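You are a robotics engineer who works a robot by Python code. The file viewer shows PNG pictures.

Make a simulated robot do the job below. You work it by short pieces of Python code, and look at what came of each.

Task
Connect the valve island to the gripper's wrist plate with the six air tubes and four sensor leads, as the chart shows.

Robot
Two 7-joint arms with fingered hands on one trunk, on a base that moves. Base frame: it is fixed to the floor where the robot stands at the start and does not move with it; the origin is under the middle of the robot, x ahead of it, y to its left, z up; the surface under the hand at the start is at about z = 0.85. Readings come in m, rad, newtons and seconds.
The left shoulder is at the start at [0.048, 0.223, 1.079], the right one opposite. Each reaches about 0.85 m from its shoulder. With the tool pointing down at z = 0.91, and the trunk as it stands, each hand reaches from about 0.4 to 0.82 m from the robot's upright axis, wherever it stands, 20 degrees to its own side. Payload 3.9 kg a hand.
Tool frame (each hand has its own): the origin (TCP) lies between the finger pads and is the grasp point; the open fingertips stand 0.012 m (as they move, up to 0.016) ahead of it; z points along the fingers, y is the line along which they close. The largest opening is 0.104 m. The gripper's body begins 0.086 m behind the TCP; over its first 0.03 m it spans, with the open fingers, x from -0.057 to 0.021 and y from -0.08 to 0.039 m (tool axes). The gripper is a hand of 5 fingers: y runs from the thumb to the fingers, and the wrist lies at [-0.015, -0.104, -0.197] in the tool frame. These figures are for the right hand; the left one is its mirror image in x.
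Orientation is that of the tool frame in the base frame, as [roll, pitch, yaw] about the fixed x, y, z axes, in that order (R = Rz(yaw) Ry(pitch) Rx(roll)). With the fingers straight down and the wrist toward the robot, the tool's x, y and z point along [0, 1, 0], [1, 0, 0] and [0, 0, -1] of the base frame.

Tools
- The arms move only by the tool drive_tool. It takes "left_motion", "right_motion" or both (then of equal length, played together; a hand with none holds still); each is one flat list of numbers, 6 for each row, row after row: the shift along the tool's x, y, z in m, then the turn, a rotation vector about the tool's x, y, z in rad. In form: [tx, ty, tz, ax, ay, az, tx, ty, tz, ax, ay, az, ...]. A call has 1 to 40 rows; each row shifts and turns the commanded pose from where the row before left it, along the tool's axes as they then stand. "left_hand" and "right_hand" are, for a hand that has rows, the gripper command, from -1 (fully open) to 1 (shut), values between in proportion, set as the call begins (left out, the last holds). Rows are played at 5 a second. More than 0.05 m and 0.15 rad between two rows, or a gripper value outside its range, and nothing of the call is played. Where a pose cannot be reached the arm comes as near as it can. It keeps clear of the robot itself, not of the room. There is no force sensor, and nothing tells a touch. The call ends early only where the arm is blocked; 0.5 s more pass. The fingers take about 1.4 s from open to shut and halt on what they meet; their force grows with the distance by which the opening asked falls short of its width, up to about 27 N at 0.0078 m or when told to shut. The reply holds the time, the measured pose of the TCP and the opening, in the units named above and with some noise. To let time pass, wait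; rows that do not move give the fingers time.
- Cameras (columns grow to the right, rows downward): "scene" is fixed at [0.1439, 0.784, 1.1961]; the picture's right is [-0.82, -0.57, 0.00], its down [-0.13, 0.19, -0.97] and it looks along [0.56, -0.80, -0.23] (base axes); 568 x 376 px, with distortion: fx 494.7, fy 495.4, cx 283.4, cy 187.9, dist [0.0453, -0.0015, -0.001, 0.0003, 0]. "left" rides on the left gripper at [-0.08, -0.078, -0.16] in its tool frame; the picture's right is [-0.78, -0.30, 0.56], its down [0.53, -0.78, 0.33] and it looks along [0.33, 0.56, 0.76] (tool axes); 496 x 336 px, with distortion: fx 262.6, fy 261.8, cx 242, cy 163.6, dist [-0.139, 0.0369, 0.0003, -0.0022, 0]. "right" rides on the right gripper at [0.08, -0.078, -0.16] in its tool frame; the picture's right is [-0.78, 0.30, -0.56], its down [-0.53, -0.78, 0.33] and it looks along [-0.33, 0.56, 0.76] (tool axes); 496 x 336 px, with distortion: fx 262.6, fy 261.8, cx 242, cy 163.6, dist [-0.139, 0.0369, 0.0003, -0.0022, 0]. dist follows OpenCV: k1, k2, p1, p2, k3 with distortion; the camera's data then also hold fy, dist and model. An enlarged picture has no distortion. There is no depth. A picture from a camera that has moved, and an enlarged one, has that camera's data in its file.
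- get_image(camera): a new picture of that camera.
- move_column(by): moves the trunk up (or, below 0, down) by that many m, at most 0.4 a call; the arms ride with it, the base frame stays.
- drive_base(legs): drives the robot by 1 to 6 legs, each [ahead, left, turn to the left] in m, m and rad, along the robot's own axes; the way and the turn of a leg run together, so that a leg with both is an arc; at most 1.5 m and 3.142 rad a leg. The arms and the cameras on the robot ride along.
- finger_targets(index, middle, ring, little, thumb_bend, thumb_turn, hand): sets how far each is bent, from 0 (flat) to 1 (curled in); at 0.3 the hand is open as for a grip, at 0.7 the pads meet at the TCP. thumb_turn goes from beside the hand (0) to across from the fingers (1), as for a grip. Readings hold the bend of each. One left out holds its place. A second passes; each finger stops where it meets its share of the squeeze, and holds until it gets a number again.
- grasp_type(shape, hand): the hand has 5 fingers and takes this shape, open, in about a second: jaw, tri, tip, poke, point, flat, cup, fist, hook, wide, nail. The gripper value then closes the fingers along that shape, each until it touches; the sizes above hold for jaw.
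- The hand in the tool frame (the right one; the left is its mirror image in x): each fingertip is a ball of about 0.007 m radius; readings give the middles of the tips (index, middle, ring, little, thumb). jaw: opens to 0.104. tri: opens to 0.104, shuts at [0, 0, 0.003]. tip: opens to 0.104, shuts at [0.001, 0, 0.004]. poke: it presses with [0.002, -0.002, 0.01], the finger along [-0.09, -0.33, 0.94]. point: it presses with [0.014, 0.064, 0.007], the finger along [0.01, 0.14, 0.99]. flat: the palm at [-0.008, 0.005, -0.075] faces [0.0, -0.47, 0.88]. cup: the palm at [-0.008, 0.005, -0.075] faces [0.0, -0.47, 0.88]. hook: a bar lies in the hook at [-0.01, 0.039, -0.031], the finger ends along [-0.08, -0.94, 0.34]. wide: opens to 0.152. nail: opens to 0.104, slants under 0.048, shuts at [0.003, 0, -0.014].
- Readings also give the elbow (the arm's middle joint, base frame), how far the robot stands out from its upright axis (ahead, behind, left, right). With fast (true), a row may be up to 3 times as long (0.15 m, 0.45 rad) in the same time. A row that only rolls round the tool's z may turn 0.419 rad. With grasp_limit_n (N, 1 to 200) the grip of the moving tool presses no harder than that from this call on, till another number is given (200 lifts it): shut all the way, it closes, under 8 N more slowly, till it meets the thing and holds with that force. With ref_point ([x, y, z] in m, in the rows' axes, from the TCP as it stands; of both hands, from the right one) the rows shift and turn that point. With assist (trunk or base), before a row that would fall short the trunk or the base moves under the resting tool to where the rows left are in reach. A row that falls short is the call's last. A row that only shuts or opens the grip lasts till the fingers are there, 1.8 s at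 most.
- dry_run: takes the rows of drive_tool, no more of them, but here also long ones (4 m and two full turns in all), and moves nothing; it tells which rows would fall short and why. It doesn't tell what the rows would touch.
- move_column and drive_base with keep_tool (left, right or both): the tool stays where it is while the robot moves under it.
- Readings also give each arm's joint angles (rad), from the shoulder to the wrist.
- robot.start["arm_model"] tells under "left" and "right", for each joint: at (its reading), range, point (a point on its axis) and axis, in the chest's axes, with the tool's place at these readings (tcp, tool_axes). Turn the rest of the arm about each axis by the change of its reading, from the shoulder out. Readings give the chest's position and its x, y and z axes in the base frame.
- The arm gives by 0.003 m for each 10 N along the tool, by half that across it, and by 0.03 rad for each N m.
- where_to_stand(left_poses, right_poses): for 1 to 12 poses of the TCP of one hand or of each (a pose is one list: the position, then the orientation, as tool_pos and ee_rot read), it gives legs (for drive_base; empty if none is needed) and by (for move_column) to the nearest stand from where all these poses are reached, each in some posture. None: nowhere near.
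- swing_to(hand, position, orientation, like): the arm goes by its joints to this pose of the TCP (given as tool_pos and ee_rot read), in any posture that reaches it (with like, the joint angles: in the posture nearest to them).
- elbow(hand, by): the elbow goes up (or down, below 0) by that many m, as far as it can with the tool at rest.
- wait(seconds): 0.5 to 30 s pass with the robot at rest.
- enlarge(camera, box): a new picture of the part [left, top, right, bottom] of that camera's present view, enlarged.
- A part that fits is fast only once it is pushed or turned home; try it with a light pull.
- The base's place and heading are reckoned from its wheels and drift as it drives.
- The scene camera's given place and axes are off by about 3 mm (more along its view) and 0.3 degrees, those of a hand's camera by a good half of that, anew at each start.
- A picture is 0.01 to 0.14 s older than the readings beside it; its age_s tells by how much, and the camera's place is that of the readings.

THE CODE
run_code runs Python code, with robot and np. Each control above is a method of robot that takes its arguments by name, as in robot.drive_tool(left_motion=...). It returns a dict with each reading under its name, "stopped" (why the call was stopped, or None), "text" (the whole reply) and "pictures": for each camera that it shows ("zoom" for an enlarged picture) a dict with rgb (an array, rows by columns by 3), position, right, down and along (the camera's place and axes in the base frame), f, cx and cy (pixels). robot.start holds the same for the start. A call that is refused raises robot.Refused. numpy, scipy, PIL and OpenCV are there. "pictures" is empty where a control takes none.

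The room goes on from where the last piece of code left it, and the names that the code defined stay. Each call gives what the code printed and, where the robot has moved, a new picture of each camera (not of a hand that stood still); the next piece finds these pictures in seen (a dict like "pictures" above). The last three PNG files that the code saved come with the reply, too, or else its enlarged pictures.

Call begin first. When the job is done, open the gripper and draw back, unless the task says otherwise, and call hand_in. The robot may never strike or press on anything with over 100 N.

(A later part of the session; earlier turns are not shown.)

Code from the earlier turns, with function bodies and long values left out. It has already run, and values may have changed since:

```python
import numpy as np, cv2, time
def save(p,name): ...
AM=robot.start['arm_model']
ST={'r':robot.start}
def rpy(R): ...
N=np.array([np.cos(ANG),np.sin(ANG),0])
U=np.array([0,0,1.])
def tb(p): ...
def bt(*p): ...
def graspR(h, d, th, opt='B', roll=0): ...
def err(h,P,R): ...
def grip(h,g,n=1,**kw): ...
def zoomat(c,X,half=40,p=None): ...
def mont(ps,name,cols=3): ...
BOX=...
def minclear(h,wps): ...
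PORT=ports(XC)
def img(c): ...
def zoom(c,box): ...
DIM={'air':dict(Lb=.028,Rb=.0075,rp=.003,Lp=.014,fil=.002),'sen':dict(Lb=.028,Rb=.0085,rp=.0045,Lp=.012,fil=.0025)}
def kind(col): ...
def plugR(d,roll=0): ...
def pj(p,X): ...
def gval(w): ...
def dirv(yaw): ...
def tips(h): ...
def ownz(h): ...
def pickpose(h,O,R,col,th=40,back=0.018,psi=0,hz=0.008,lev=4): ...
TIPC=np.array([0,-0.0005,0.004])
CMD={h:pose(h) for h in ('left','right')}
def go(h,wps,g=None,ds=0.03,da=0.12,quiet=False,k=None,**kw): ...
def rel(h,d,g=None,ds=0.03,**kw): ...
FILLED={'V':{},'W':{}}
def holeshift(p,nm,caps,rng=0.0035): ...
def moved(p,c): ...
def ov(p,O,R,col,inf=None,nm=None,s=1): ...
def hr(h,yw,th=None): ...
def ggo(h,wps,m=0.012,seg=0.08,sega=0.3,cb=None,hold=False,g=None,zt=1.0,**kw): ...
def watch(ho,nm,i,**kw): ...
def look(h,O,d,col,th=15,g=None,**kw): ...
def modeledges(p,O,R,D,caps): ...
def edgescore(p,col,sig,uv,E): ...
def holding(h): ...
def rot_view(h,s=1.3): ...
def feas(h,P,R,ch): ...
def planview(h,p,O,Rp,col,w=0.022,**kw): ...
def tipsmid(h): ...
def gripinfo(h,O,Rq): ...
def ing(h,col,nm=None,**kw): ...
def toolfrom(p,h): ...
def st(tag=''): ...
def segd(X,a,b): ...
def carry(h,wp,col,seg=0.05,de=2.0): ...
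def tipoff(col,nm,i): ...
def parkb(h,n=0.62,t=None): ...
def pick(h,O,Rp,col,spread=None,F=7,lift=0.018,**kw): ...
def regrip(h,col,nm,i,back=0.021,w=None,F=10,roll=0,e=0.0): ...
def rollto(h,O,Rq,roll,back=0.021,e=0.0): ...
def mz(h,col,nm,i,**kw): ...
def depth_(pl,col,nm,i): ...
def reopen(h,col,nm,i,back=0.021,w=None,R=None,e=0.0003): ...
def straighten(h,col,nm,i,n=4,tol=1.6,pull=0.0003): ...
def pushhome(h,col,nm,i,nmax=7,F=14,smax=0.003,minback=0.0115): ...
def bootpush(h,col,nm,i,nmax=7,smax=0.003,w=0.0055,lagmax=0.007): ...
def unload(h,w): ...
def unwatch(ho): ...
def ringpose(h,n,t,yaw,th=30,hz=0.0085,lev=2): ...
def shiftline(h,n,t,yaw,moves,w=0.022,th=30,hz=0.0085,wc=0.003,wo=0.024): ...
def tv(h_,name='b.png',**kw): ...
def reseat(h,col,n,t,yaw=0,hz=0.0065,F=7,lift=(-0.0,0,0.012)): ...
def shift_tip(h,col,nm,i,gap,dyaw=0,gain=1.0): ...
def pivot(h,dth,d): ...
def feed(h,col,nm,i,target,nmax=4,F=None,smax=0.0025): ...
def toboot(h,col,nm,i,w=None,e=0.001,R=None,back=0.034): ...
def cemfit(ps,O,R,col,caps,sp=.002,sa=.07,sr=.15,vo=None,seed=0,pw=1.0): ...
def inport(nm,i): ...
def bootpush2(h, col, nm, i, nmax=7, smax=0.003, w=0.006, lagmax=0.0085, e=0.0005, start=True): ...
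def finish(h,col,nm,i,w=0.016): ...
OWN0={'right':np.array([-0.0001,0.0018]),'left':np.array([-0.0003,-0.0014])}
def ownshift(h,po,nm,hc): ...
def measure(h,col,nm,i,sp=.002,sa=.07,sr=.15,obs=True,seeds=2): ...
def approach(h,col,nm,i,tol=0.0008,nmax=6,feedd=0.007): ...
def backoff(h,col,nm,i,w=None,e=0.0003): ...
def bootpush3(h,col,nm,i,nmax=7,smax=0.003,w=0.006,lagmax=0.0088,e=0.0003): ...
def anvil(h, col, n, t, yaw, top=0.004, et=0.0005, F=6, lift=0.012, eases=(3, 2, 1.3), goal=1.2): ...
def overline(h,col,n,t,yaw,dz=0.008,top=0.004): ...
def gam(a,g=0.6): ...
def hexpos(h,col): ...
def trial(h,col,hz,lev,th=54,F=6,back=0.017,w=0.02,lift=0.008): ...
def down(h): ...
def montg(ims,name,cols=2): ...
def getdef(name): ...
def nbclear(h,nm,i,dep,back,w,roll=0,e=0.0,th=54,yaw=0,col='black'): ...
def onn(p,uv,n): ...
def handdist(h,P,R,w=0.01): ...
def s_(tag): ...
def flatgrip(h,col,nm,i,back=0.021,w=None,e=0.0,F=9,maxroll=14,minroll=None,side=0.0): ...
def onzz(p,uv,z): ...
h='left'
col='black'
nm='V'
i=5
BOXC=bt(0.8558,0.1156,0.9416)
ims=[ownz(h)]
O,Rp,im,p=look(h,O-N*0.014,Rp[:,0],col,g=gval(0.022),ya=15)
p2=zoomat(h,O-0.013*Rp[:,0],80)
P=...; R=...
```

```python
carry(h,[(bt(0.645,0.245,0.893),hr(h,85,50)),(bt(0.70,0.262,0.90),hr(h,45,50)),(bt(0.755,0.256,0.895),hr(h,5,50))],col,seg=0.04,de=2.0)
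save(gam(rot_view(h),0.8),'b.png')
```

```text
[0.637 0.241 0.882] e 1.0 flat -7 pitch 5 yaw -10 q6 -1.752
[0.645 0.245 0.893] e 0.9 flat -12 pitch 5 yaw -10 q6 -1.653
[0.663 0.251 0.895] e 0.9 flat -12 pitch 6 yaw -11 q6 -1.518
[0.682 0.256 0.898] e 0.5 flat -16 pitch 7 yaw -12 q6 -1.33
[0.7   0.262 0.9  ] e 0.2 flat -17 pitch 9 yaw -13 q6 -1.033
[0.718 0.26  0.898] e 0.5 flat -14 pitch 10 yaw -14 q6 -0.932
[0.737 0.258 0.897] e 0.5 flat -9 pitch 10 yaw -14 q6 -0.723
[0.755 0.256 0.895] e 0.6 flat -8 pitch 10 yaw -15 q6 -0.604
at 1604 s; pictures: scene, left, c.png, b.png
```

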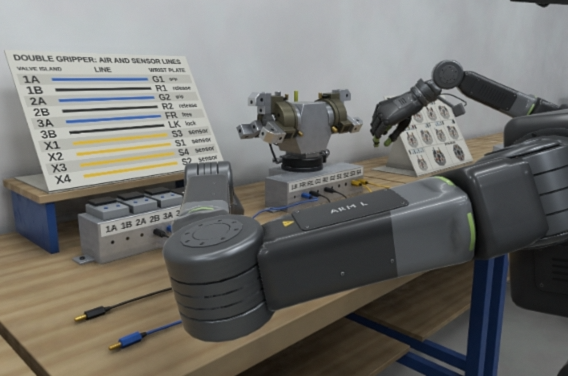

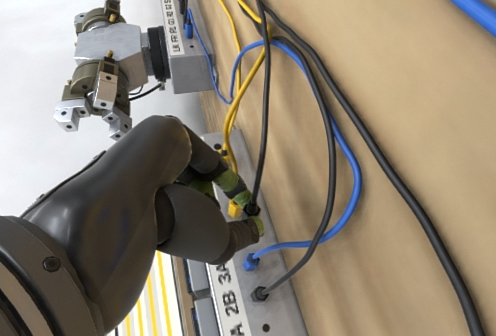

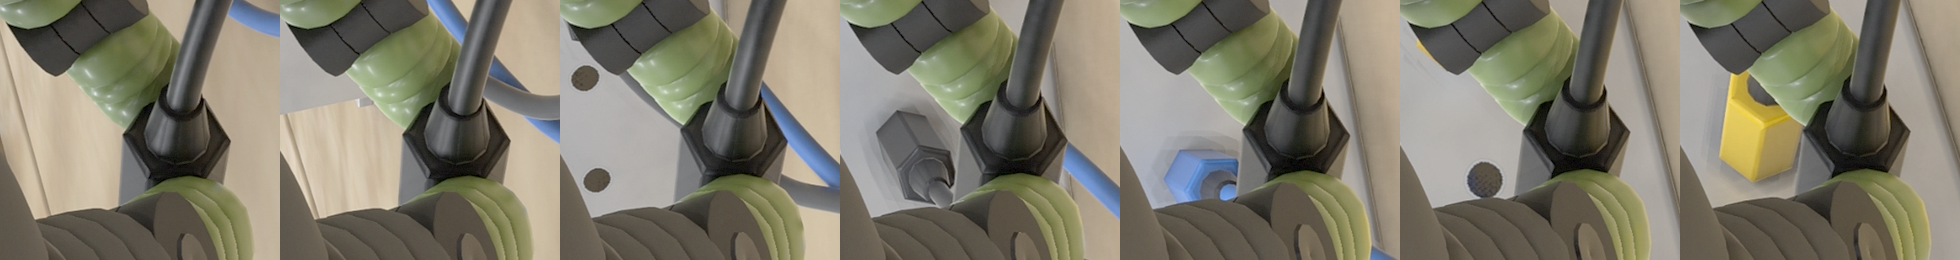

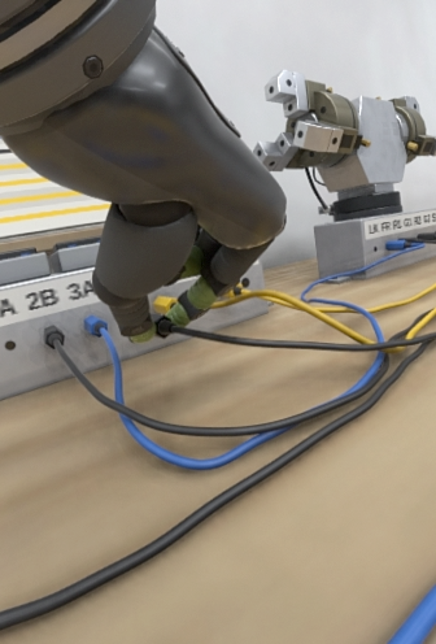

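```python
watch('right',nm,i)
go(h,[(bt(0.778,0.250,0.892),hr(h,-6,50))],ds=0.008,da=0.05,k=0,quiet=True)
O,Rq,ims=measure(h,col,nm,i,sp=.003,sa=.1,sr=.3);gripinfo(h,O,Rq);montg(ims,'a.png')
```

```text
own holes [-0.3 -0. ][7] [-0.6 -0.1][7] | obs holes [-0.2  0.6] [0, 1, 2, 5]
O [0.8025 0.2516 0.8864] yaw -1.2 pitch 0.1 roll -20 tip-hole mm [-28.5  -1.   -0.3] good [86, 132] [89, 133] [ 0.1 -0.1  0.1  0.1] score [101, 101] spread 0.0
tips in plug [-22.8 -11.3   2.1] [-22.8  12.2   2.7] w 0.0049
grip: e 3.7 mm, off-flats -9 deg, back 20.2/20.3, sep 23.5
at 1612 s; pictures: scene, right, left, a.png
```

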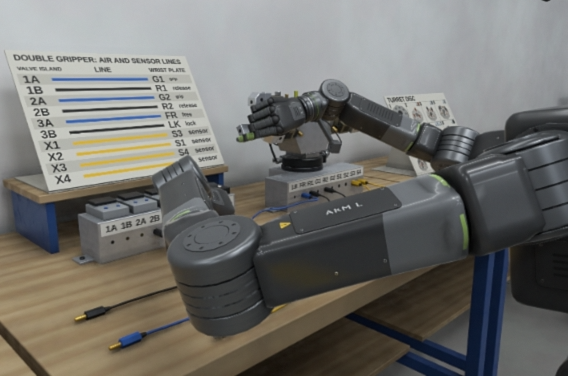

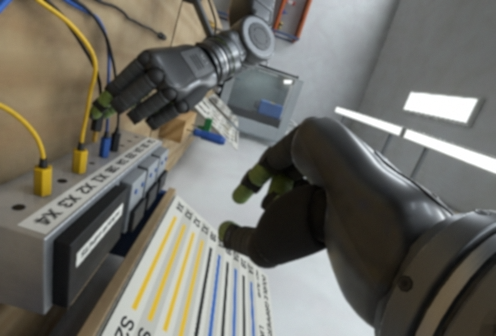

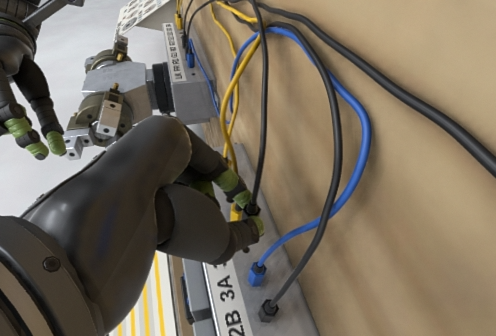

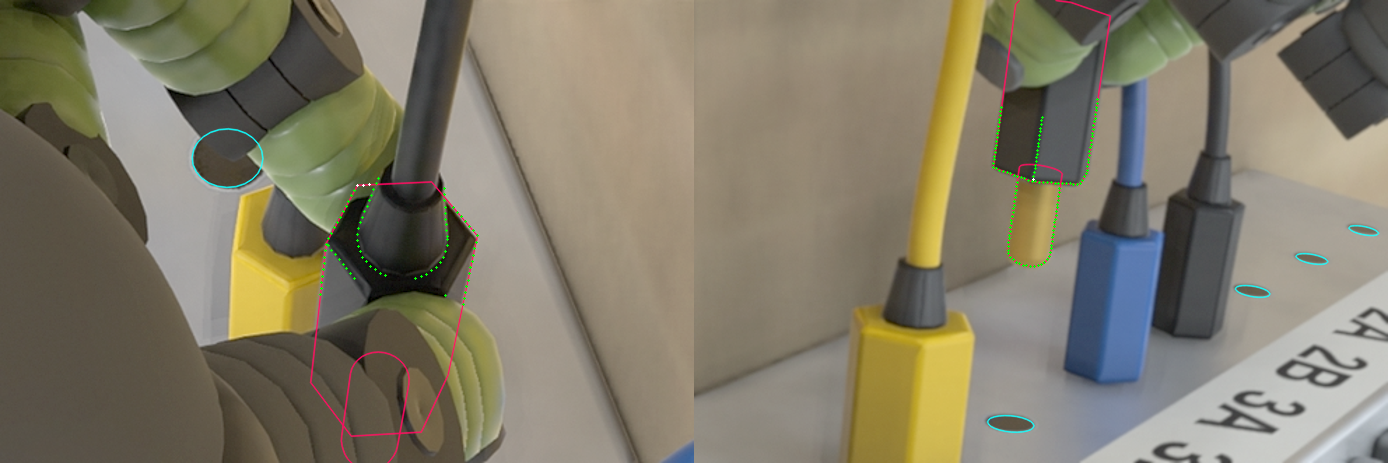

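```python
ANV={'left':(BOXC,'V',1),'right':(bt(0.8473,-0.0637,0.9287),'W',-1)}
def anvilpose(h,th=54,roll=20,hd=6):
    C,_,sg=ANV[h];R=graspR(h,dirv(sg*hd),th,roll=sg*roll);X=C+bt(0.0048,sg*0.0044,0.006);return X,R
def overanvil(h,col,back=0.020,**kw):
    X,R=anvilpose(h,**kw);sg=ANV[h][2];P=X-R@TIPC;print('hands',handdist(h,P+U*0.015,R))
    assert handdist(h,P+U*0.015,R)>0.03
    p0=tb(CMD[h][0]);p1=tb(P);R0=CMD[h][1]
    carry(h,[(bt(min(p0[0],0.775),p0[1],max(p0[2],0.925)),R0),(bt(0.79,p1[1]+sg*0.02,p1[2]+0.018),R)],col,seg=0.06,de=2.5)
    go(h,[(P+U*0.016,R)],ds=0.012,da=0.06,k=0,quiet=True)
    O,Rq,ims=ing(h,col,ANV[h][1],sp=.002,sa=.06,sr=.2,seeds=2);b=(O-tipsmid(h))@Rq[:,0];d=tb(X-(O-Rq[:,0]*b));print('to anvil',(d*1000).round(1),'back %.1f'%(b*1000));return d,ims
rel('right',(-0.02,-0.20,0.0),quiet=True)
d,ims=overanvil(h,col,th=52);montg(ims,'a.png')
```

```text
hands 0.09817490650352809
[0.775 0.25  0.925] e 0.8 flat -5 pitch 5 yaw -5 q6 -0.773
[0.78  0.213 0.939] e 0.7 flat -5 pitch 6 yaw -5 q6 -0.909
[0.785 0.176 0.954] e 1.1 flat -7 pitch 8 yaw -4 q6 -1.023
[0.79  0.138 0.968] e 1.5 flat -8 pitch 7 yaw -4 q6 -1.171
right [-1.4  0.8] [7, 9]
left [-0.6 -0.4] [9]
O [0.8817 0.1233 0.9635] yaw 4.9 pitch 6.8 roll 1 [60, 73] [63, 85] [-0.  0.  0.  0.] [55, 55]
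grip: e 3.0 mm, off-flats -7 deg, back 20.6/22.0, sep 23.5
to anvil [ -0.   -1.5 -13.4] back 21.3
at 1623 s; pictures: scene, right, left, c.png, a.png
```

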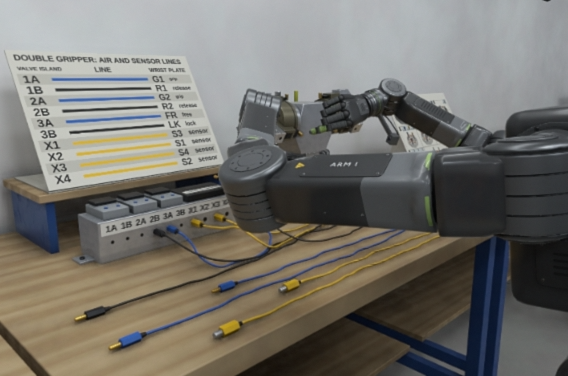

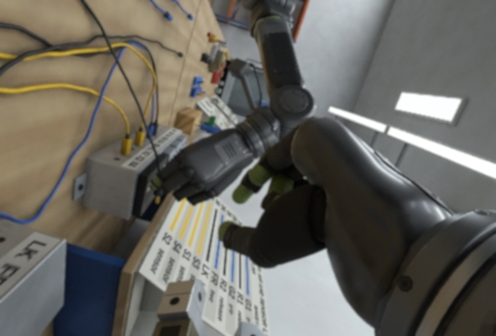

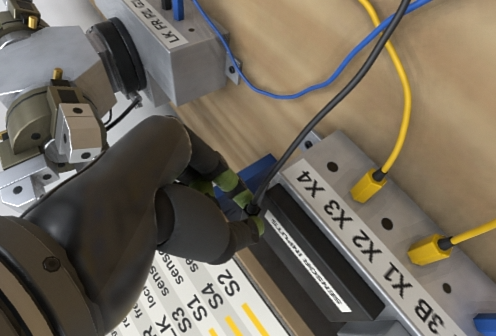

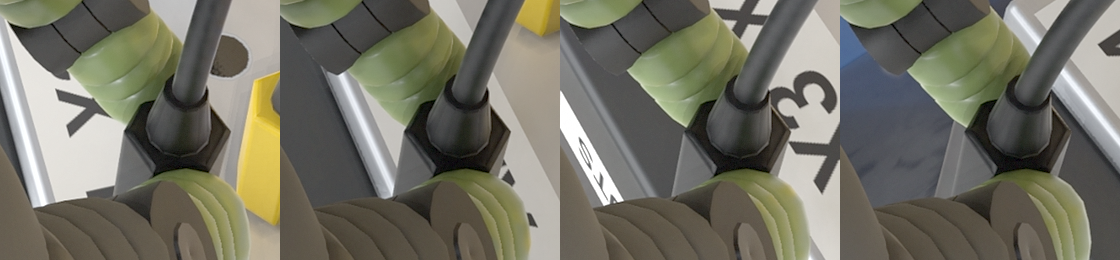

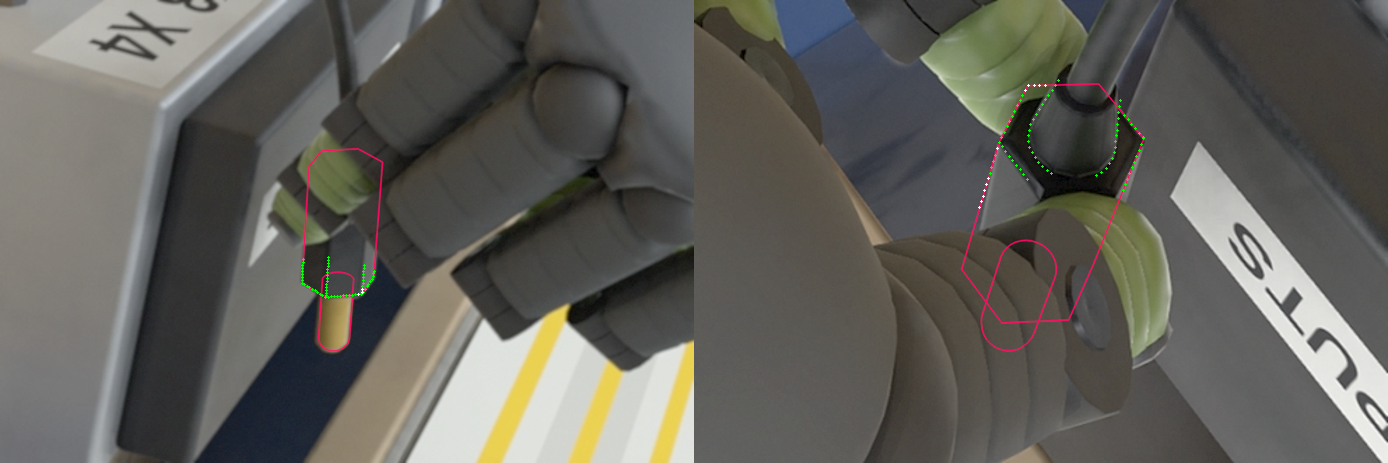

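```python
def anvil(h,col,d,dn=0.0,more=0.003):
    ims=[]
    def s_(tag):
        s=hexpos(h,col);ims.append(s[4]);print(tag,'e %.1f flat %.0f pitch %.0f yaw %.0f'%s[:4],'hold %.1f'%(holding(h)*1000),(err(h,*CMD[h])[0]*1000).round(1));return s
    rel(h,(d[0]+dn,d[1],d[2]+0.005),ds=0.003,k=0,quiet=True);s_('near')
    rel(h,(0,0,-0.006),ds=0.002,k=0,quiet=True);s_('touch')
    grip(h,1,3,grasp_limit_n=2);s_('eased')
    rel(h,(0,0,-more),ds=0.0015,k=0,quiet=True);s_('down')
    mont(ims,'c.png',7)
    O,Rq,im2=ing(h,col,ANV[h][1],sp=.002,sa=.06,sr=.2,seeds=2);montg(im2,'a.png');return O,Rq
O,Rq=anvil(h,col,d,dn=0.0015)
```

```text
near e 1.4 flat -14 pitch 6 yaw -4 hold 23.5 [ 0.5 -0.  -0.2]
touch e 0.4 flat 25 pitch 5 yaw -4 hold 23.1 [ 0.7 -0.2 -2.2]
eased e -1.4 flat 3 pitch 4 yaw -4 hold 21.8 [ 1.   0.2 -2.1]
down e -2.2 flat -3 pitch 3 yaw -4 hold 21.4 [-0.8  1.4 -3.6]
right [-1.5  0.7] [7, 9]
left [-2.1 -1.4] [9]
O [0.8839 0.1216 0.9507] yaw 6.3 pitch 1.5 roll -9 [50, 61] [58, 72] [ 0.  0.  0. -0.] [43, 43]
grip: e 1.3 mm, off-flats 5 deg, back 22.3/21.2, sep 21.5
at 1627 s; pictures: scene, left, c.png, a.png
```

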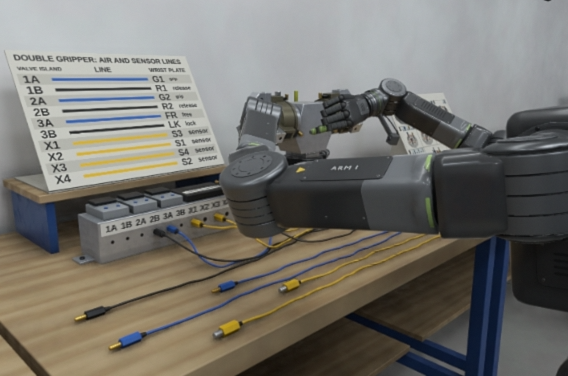

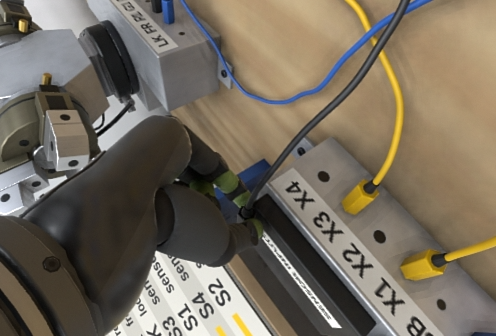

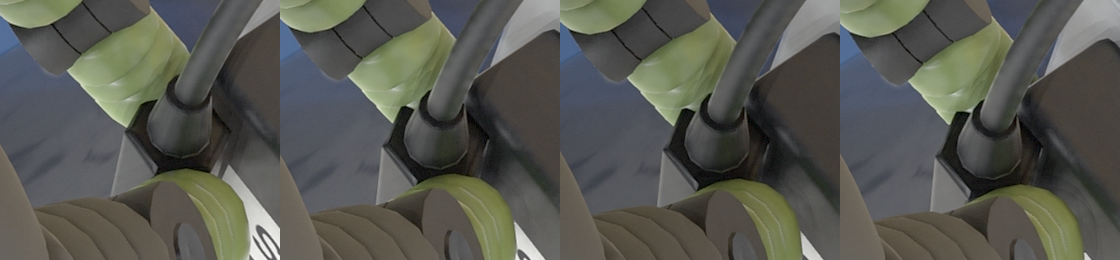

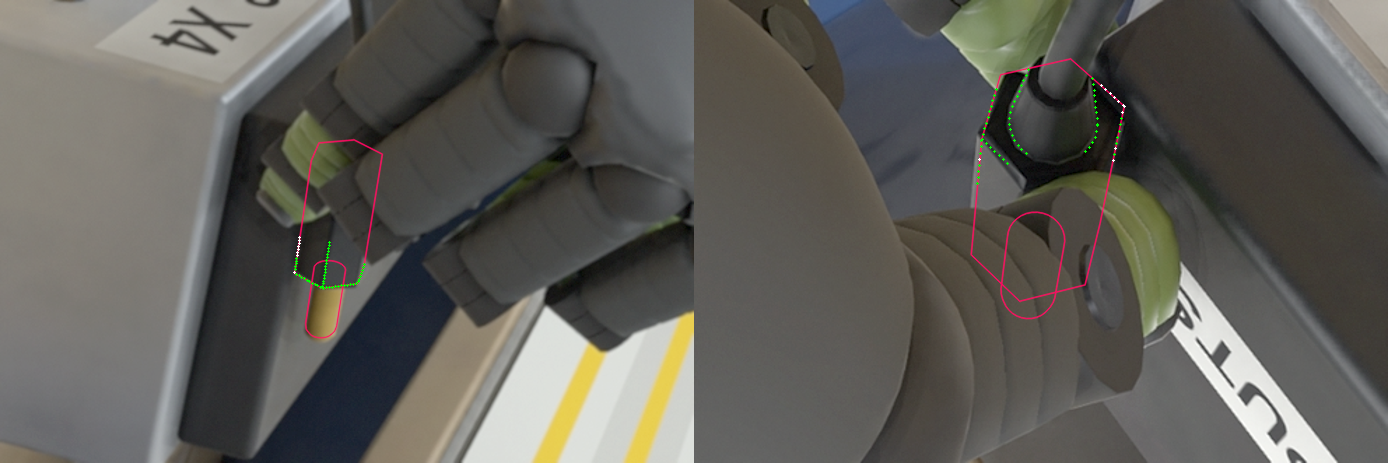

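```python
def offanvil(h,col,nm,i,th=54):
    sg=ANV[h][2];rel(h,(0,0,0.002),ds=0.002,k=0,quiet=True);grip(h,1,3,grasp_limit_n=7)
    rel(h,(0,0,0.016),ds=0.004,k=0,quiet=True);print('up',hexpos(h,col)[:4],holding(h));rel(h,(-0.014,0,0.006),ds=0.006,k=0,quiet=True)
    p=tb(CMD[h][0]);t=tb(PORT[nm][i])[1]
    carry(h,[(bt(0.785,p[1]+sg*0.02,p[2]-0.005),graspR(h,dirv(sg*4),th,roll=sg*10)),(bt(0.768,t,0.925),hr(h,0,th)),(bt(0.768,t,0.892),hr(h,0,th))],col,seg=0.06,de=2.5)
offanvil(h,col,nm,i,52)
watch('right',nm,i)
go(h,[(bt(0.782,0.252,0.890),hr(h,0,52))],ds=0.008,da=0.05,k=0,quiet=True)
O,Rq,ims=measure(h,col,nm,i,sp=.003,sa=.1,sr=.3);gripinfo(h,O,Rq);montg(ims,'a.png')
```

```text
up (np.float64(-0.8797477649534771), np.float64(-15.88930176133232), np.float64(2.020639198882172), np.float64(-2.595727144962294)) 0.021965882636488798
CLEARANCE [('valve2', (0.005, 0)), ('valve', (0.037, 0))]
Traceback (most recent call last):
  File "code284", line 6, in <module>
    offanvil(h,col,nm,i,52)
    ~~~~~~~~^^^^^^^^^^^^^^^
  File "code284", line 5, in offanvil
    carry(h,[(bt(0.785,p[1]+sg*0.02,p[2]-0.005),graspR(h,dirv(sg*4),th,roll=sg*10)),(bt(0.768,t,0.925),hr(h,0,th)),(bt(0.768,t,0.892),hr(h,0,th))],col,seg=0.06,de=2.5)
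    ~~~~~^^^^^^^^^^^^^^^^^^^^^^^^^^^^^^^^^^^^^^^^^^^^^^^^^^^^^^^^^^^^^^^^^^^^^^^^^^^^^^^^^^^^^^^^^^^^^^^^^^^^^^^^^^^^^^^^^^^^^^^^^^^^^^^^^^^^^^^^^^^^^^^^^^^^^^^^^^^^^^
  File "code146", line 7, in carry
    try: ggo(h,wp,hold=True,seg=seg,sega=0.25,cb=cb,ds=0.012,da=0.06,m=0.008)
         ~~~^^^^^^^^^^^^^^^^^^^^^^^^^^^^^^^^^^^^^^^^^^^^^^^^^^^^^^^^^^^^^^^^^
RuntimeError: clearance
at 1631 s; pictures: scene, left, c.png
```

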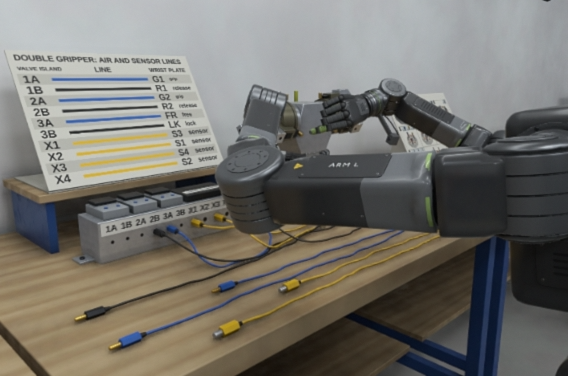

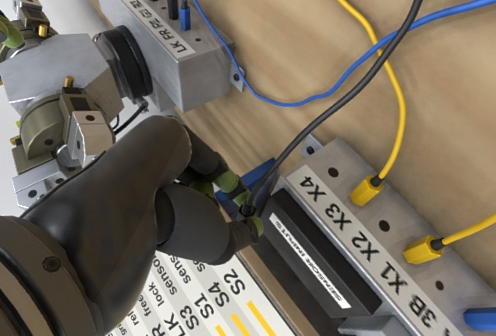

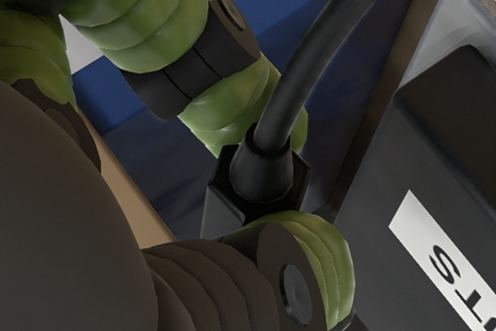

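```python
BOX['valve']=((0.8465,0.108,0.85),(0.93,0.427,0.928));BOX['valve2']=((0.852,0.235,0.85),(0.93,0.42,0.957));BOX['sbox']=((0.8555,0.115,0.85),(0.92,0.24,0.942))
def backfrom(h,col,nm,i,th=54):
    sg=ANV[h][2];p=tb(CMD[h][0]);t=tb(PORT[nm][i])[1]
    carry(h,[(bt(0.785,p[1]+sg*0.02,p[2]-0.005),graspR(h,dirv(sg*4),th,roll=sg*10)),(bt(0.768,t,0.925),hr(h,0,th)),(bt(0.768,t,0.892),hr(h,0,th))],col,seg=0.06,de=2.5)
def offanvil(h,col,nm,i,th=54):
    rel(h,(0,0,0.001),ds=0.002,k=0,quiet=True);grip(h,1,3,grasp_limit_n=7)
    rel(h,(0,0,0.016),ds=0.004,k=0,quiet=True);print('up',np.round(hexpos(h,col)[:4],1),holding(h));rel(h,(-0.014,0,0.006),ds=0.006,k=0,quiet=True);backfrom(h,col,nm,i,th)
backfrom(h,col,nm,i,52)
watch('right',nm,i)
go(h,[(bt(0.782,0.252,0.890),hr(h,0,52))],ds=0.008,da=0.05,k=0,quiet=True)
O,Rq,ims=measure(h,col,nm,i,sp=.003,sa=.1,sr=.3);gripinfo(h,O,Rq);montg(ims,'a.png')
```

```text
[0.815 0.127 0.97 ] e -2.0 flat -3 pitch 6 yaw -2 q6 -1.093
[0.785 0.137 0.967] e -2.1 flat -3 pitch 7 yaw -2 q6 -1.047
[0.779 0.175 0.953] e -2.6 flat -3 pitch 9 yaw -4 q6 -0.944
[0.774 0.214 0.939] e -2.5 flat -2 pitch 11 yaw -5 q6 -0.84
[0.768 0.252 0.925] e -2.4 flat 1 pitch 11 yaw -6 q6 -0.77
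[0.768 0.252 0.892] e -2.4 flat 2 pitch 10 yaw -9 q6 -0.698
own: no holes | obs holes [-1.   1.6] [0, 1, 2, 5]
O [0.8064 0.2564 0.8876] yaw 3.9 pitch 1.6 roll -29 tip-hole mm [-24.6   5.1   1.3] good [52, 151] [52, 152] [ 0.4 -0.5  0.   0.1] score [103, 103] spread 0.0
tips in plug [-25.5 -11.2  -2.5] [-23.9   9.6  -0.7] w 0.0037
grip: e 1.2 mm, off-flats 4 deg, back 22.8/21.2, sep 21.0
at 1643 s; pictures: scene, right, left, c.png, a.png
```

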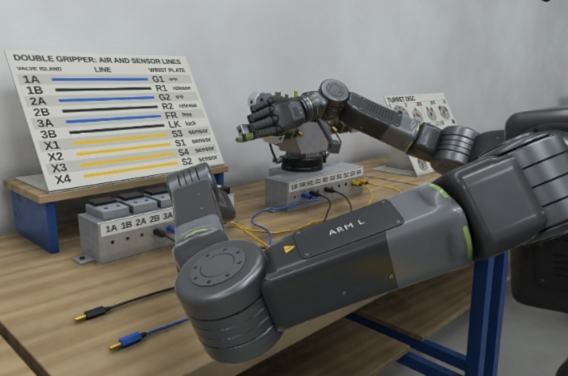

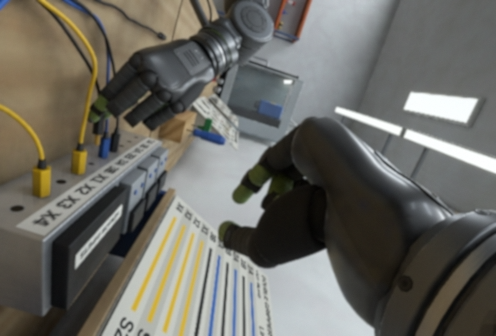

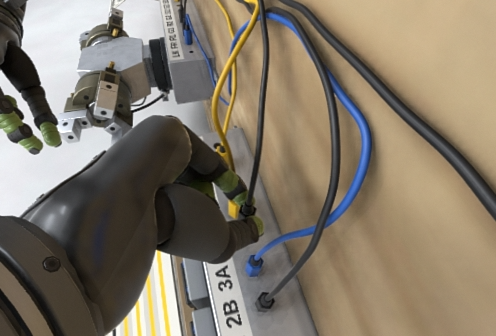

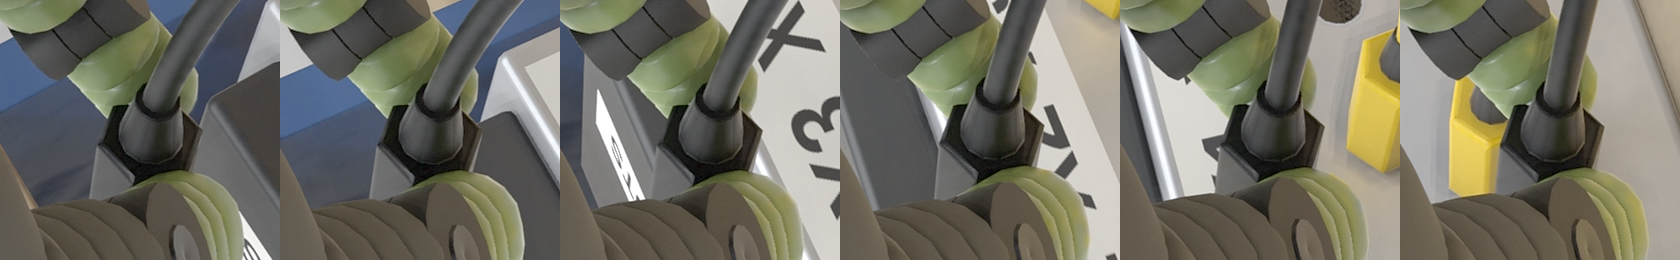

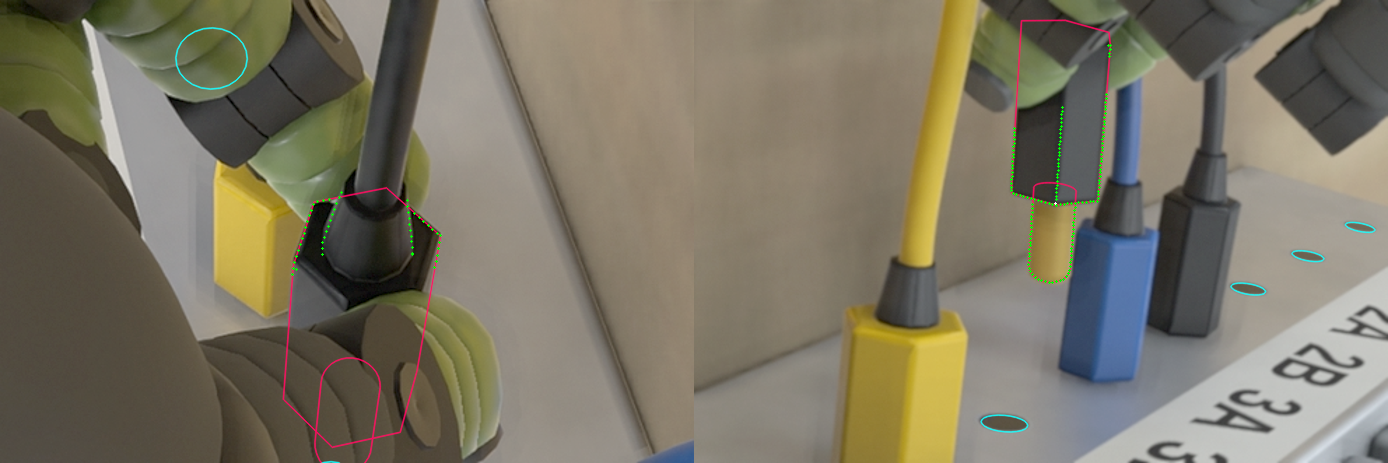

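```python
for f in ['ownshift','cemfit','holeshift','moved','ownz','toolfrom','fingercaps','zoomat']: print(getdef(f))
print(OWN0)
```

```text
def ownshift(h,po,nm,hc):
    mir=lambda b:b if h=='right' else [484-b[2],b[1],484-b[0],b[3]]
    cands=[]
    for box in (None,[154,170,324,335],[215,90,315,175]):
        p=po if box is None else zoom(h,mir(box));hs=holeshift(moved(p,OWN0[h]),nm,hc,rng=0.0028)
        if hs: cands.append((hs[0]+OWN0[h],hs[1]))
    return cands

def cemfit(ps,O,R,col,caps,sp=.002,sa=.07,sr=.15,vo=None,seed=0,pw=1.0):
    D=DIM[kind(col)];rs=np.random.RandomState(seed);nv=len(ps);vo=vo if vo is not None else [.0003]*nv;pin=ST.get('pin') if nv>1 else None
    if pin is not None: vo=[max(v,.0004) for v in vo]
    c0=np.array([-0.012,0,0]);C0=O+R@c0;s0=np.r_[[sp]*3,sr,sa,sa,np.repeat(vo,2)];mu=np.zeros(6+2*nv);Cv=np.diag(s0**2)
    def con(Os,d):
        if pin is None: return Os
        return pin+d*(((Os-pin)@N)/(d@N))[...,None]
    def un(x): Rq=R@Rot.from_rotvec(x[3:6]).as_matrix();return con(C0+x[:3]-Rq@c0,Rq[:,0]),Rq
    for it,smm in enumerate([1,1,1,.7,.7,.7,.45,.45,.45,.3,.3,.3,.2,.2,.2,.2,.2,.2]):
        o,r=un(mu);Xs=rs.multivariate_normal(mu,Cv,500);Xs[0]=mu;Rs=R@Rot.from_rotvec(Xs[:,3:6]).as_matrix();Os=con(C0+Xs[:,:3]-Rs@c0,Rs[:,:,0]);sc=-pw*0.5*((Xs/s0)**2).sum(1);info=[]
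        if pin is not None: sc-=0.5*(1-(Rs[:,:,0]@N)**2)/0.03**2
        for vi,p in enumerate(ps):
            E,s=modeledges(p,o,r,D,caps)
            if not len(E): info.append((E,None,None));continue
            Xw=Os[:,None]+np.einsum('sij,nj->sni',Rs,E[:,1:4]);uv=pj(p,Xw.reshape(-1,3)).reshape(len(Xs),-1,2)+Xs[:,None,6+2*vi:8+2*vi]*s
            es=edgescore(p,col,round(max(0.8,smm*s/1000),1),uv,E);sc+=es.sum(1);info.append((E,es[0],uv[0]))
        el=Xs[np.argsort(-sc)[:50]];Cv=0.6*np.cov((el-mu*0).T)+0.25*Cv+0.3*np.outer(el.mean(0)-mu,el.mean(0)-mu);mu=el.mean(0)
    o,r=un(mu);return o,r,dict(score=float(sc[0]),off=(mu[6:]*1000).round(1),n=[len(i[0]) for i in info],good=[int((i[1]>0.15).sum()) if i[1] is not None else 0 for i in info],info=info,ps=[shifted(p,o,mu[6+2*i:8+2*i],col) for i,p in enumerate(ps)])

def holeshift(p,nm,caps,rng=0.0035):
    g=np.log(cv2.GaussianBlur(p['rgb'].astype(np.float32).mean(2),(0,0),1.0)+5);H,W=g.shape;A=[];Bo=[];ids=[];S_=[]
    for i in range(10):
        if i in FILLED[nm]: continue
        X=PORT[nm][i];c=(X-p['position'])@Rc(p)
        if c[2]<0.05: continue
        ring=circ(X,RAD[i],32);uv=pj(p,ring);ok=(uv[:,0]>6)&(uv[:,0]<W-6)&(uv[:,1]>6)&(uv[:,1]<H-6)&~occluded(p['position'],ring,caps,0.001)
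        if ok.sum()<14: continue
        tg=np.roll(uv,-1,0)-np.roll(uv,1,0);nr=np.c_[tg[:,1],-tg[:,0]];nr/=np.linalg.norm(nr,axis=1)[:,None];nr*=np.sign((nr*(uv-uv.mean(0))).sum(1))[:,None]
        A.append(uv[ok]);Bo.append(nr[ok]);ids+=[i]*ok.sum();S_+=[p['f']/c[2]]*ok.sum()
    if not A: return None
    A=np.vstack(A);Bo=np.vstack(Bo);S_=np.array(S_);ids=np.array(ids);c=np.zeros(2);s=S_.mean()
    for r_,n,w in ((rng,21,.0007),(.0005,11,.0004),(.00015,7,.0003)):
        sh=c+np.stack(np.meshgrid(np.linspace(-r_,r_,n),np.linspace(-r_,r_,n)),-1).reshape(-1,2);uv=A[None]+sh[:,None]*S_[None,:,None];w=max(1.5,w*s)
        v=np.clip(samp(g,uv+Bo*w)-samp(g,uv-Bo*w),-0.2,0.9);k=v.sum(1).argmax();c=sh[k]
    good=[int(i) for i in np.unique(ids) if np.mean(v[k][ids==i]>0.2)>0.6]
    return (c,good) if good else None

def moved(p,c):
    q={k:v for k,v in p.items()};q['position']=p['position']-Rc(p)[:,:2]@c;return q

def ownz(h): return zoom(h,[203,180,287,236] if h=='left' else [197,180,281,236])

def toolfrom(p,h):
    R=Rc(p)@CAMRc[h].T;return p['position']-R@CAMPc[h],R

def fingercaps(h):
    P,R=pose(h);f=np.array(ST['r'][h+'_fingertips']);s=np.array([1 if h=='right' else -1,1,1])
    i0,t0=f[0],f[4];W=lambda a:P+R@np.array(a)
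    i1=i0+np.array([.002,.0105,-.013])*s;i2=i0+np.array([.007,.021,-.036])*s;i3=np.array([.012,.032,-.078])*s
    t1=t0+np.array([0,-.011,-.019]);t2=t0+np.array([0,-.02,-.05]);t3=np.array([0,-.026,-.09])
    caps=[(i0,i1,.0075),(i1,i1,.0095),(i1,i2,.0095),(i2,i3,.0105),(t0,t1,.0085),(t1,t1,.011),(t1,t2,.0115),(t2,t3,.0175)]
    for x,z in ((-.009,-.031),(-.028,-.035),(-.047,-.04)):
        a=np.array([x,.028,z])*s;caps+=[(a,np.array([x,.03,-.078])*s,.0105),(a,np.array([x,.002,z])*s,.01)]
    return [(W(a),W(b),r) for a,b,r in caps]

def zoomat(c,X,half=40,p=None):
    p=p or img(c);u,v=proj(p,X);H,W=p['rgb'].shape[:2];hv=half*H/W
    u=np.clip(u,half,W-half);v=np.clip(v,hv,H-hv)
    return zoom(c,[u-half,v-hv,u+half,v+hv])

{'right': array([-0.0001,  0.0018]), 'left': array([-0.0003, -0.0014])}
at 1643 s; pictures: none, as the robot has not moved
```

```python
ROLL={}
def plugshift(p,nm,j,caps,rng=0.003,show=False):
    col=FILLED[nm][j];D=DIM[kind(col)];O=PORT[nm][j];best=None;H,W=p['rgb'].shape[:2]
    u=pj(p,(O-0.02*N)[None])[0]
    if not(20<u[0]<W-20 and 20<u[1]<H-20): return None
    caps=[c for c in caps if np.linalg.norm(c[0]-(O-N*0.005))>1e-6]
    for ro in ([ROLL[nm,j]] if (nm,j) in ROLL else np.radians(np.arange(-30,30,4))):
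        R=plugR(N,ro);E,s=modeledges(p,O,R,D,caps)
        if len(E)<60: continue
        uv0=pj(p,O+E[:,1:4]@R.T);c=np.zeros(2)
        for r_,n,sg in ((rng,21,.5),(.0004,9,.25)):
            sh=c+np.stack(np.meshgrid(np.linspace(-r_,r_,n),np.linspace(-r_,r_,n)),-1).reshape(-1,2)
            es=edgescore(p,col,round(max(0.8,sg*s/1000),1),uv0[None]+sh[:,None]*s,E);k=es.sum(1).argmax();c=sh[k]
        if best is None or es[k].sum()>best[0]: best=(es[k].sum(),c,ro,(es[k]>0.15).mean(),len(E),(E,es[k],uv0+c*s))
    if best is None or best[3]<0.6: return None
    if show: print(nm,j,(best[1]*1000).round(1),'roll %.0f good %.2f n %d'%(np.degrees(best[2]),best[3],best[4]));ST['dbg']=ov(moved(p,best[1]),O,plugR(N,best[2]),col,best[5],nm,1.4)
    return best[1],best[2]
def ownshift(h,po,nm,hc):
    mir=lambda b:b if h=='right' else [484-b[2],b[1],484-b[0],b[3]]
    cands=[]
    for box in (None,[154,170,324,335],[215,90,315,175]):
        p=po if box is None else zoom(h,mir(box));hs=holeshift(moved(p,OWN0[h]),nm,hc,rng=0.0028)
        if hs: cands.append((hs[0]+OWN0[h],hs[1]))
    if not cands or ST.get('useplugs'):
        p0=img(h);P,R=toolfrom(po,h);t=tb(P)[1];sg=1 if h=='left' else -1
        for j in sorted(FILLED[nm],key=lambda j:abs(tb(PORT[nm][j])[1]-t)):
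            dt=(tb(PORT[nm][j])[1]-t)*sg
            if not 0.015<dt<0.075: continue
            ps=plugshift(moved(zoomat(h,PORT[nm][j]-0.018*N,30,p0),OWN0[h]),nm,j,hc,show=ST.get('show',False))
            if ps: cands.append((ps[0]+OWN0[h],[j]))
    return cands
ST['show']=True
O,Rq,ims=measure(h,col,nm,i,sp=.003,sa=.1,sr=.3);gripinfo(h,O,Rq);montg(ims+[ST['dbg']],'a.png');ST['show']=False
```

```text
V 4 [ 1.4 -1.1] roll -22 good 0.90 n 176
V 3 [ 1.1 -0.4] roll -6 good 0.84 n 172
own holes [ 1.1 -2.5][4] [ 0.8 -1.8][3] | obs holes [-1.2  1.8] [0, 1, 2, 5]
O [0.8065 0.2563 0.888 ] yaw 4.3 pitch 1.2 roll -29 tip-hole mm [-24.6   5.2   1.6] good [50, 162] [50, 164] [-0.2  0.2 -0.3 -0.2] score [108, 107] spread 0.1
tips in plug [-25.6 -11.   -3.1] [-23.9   9.8  -1.3] w 0.0037
grip: e 0.6 mm, off-flats 3 deg, back 22.9/21.2, sep 21.0
at 1643 s; pictures: a.png
```

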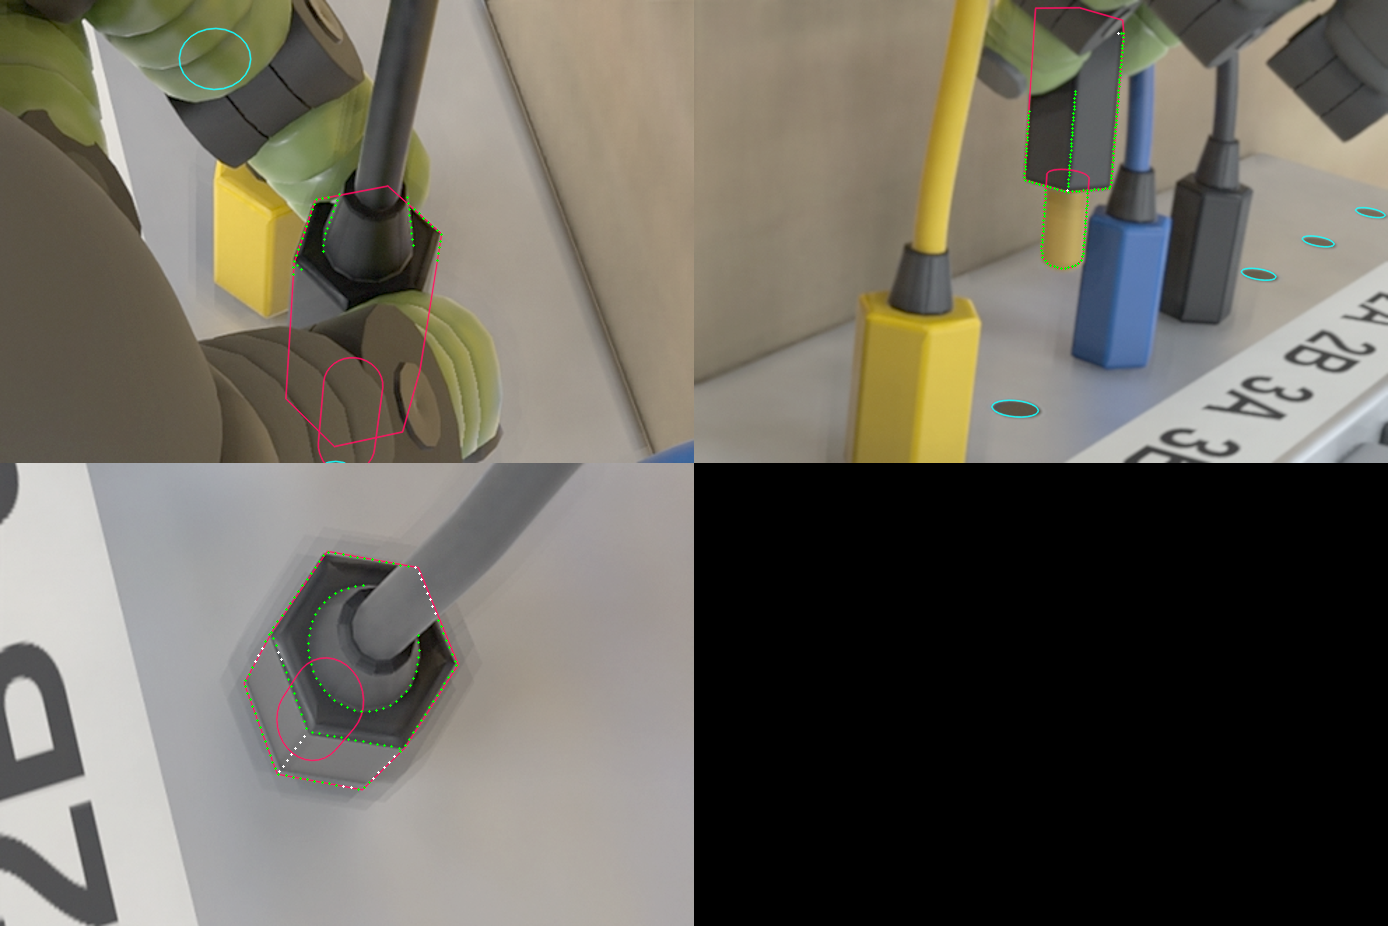

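```python
ims=approach(h,col,nm,i,tol=0.0006,feedd=0.008);print((err(h,*CMD[h])[0]*1000).round(1));montg(ims,'a.png')
```

```text
yaw 4.3 pitch 1.1 roll -28 tip-hole mm [-24.6   5.2   1.6] good [50, 160] [50, 163] [-0.2  0.2 -0.3 -0.2] score [107] | [-25.6 -11.1  -3.1] [-23.9   9.7  -1.3] w 0.0037 
yaw 0.8 pitch 0.4 roll -29 tip-hole mm [-2.8  0.3 -0.5] good [54, 153] [54, 156] [-0.2  0.1 -0.3 -0.2] score [98] | [-25.6 -12.1  -2.4] [-23.7   8.7  -0.6] w 0.0037 
yaw 1.4 pitch 4.9 roll -26 tip-hole mm [0.5 0.8 2.9] good [59, 107] [60, 109] [-0.1  0.1 -0.1 -0.2] score [64] | [-20.1  -9.2  -2.1] [-18.9   6.8   0.9] w 0.0056 
depth 0.6
[ 1.7  0.8 -0.6]
at 1650 s; pictures: scene, left, a.png
```

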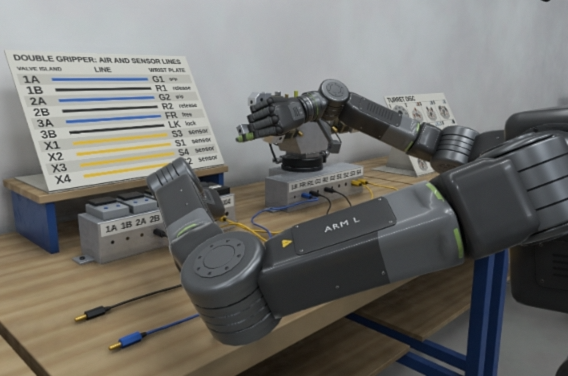

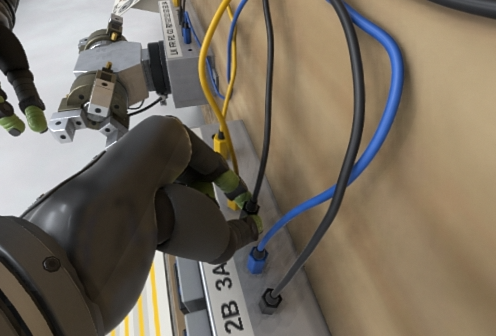

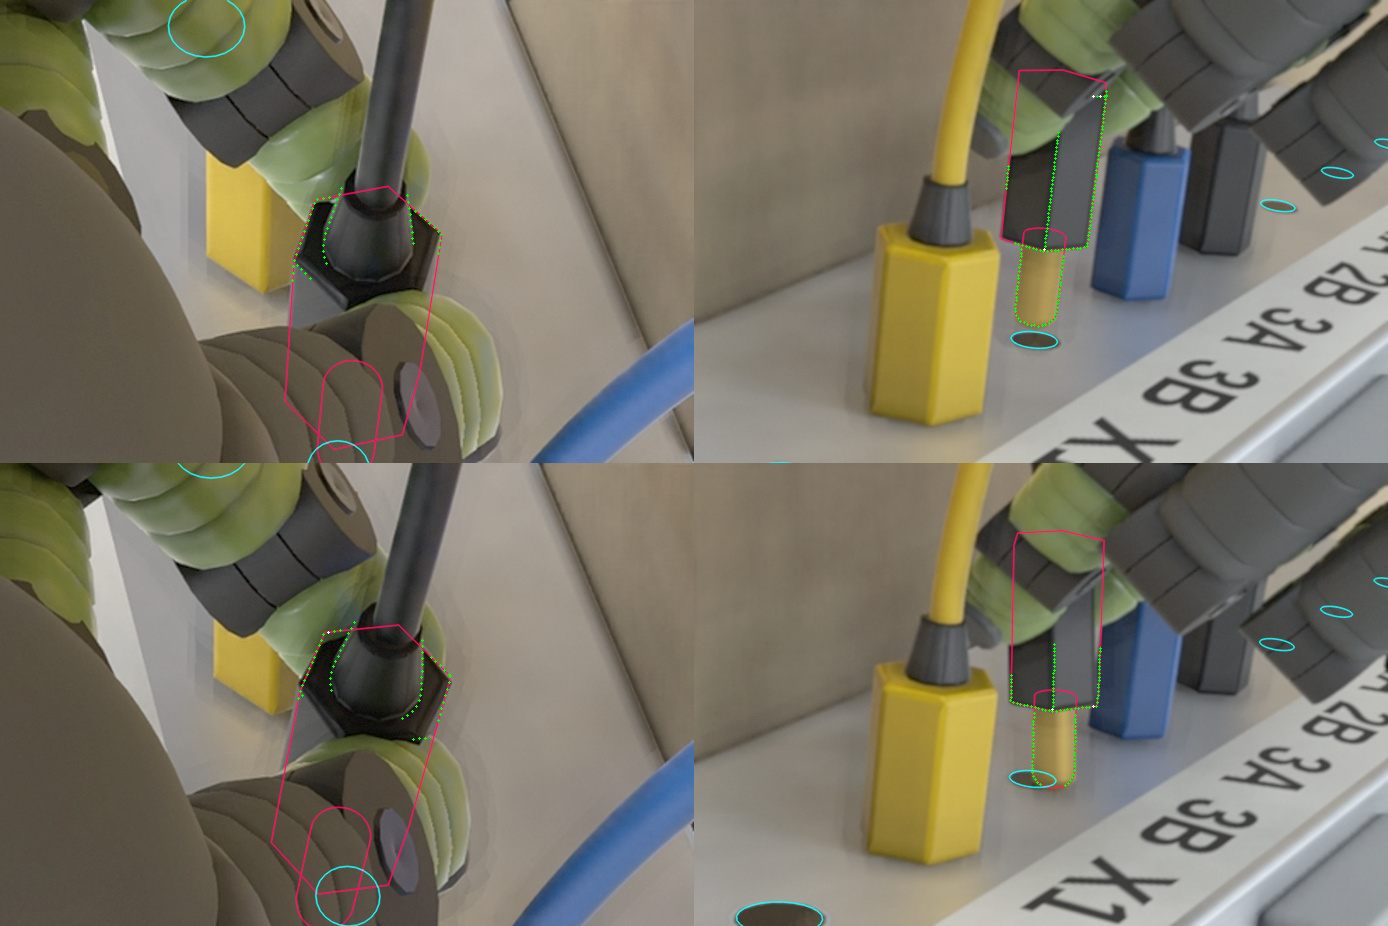

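```python
print(ST['r']['left_fingertips'],ST['r']['left_bend'],holding(h))
a=zoom('left',[190,150,320,290]);b=zoomat('right',PORT[nm][i]-N*0.025,45)
rel(h,(-0.0045,0,0),ds=0.002,k=0,quiet=True)
print(ST['r']['left_fingertips'],ST['r']['left_bend'],holding(h))
O,Rq,ims=mz(h,col,nm,i,sp=.002,sa=.06,sr=.2);gripinfo(h,O,Rq)
montg([a,b],'b.png');montg(ims,'a.png')
```

```text
[[-0.0016, 0.008, 0.0048], [0.0097, -0.0029, -0.0581], [0.0244, -0.005, -0.0636], [0.0375, -0.0059, -0.0695], [0.0008, -0.0079, 0.002]] [0.7, 1.0, 1.0, 1.0, 0.67, 1.0] 0.01632207094703365
[[-0.0003, 0.0086, 0.0041], [0.0089, -0.004, -0.0543], [0.0247, -0.0068, -0.0614], [0.036, -0.0071, -0.0664], [-0.0002, -0.0104, 0.0027]] [0.68, 0.97, 0.99, 1.0, 0.67, 1.0] 0.019051771571168913
yaw 0.4 pitch 7.1 roll -27 tip-hole mm [-4.   1.   3.1] good [83, 107] [86, 109] [ 0.   0.   0.  -0.1] score [83] | [-19.5 -11.9  -0.2] [-18.9   7.1   0. ] w 0.005 
grip: e 1.4 mm, off-flats -3 deg, back 16.4/15.9, sep 19.1
at 1655 s; pictures: scene, left, b.png, a.png
```

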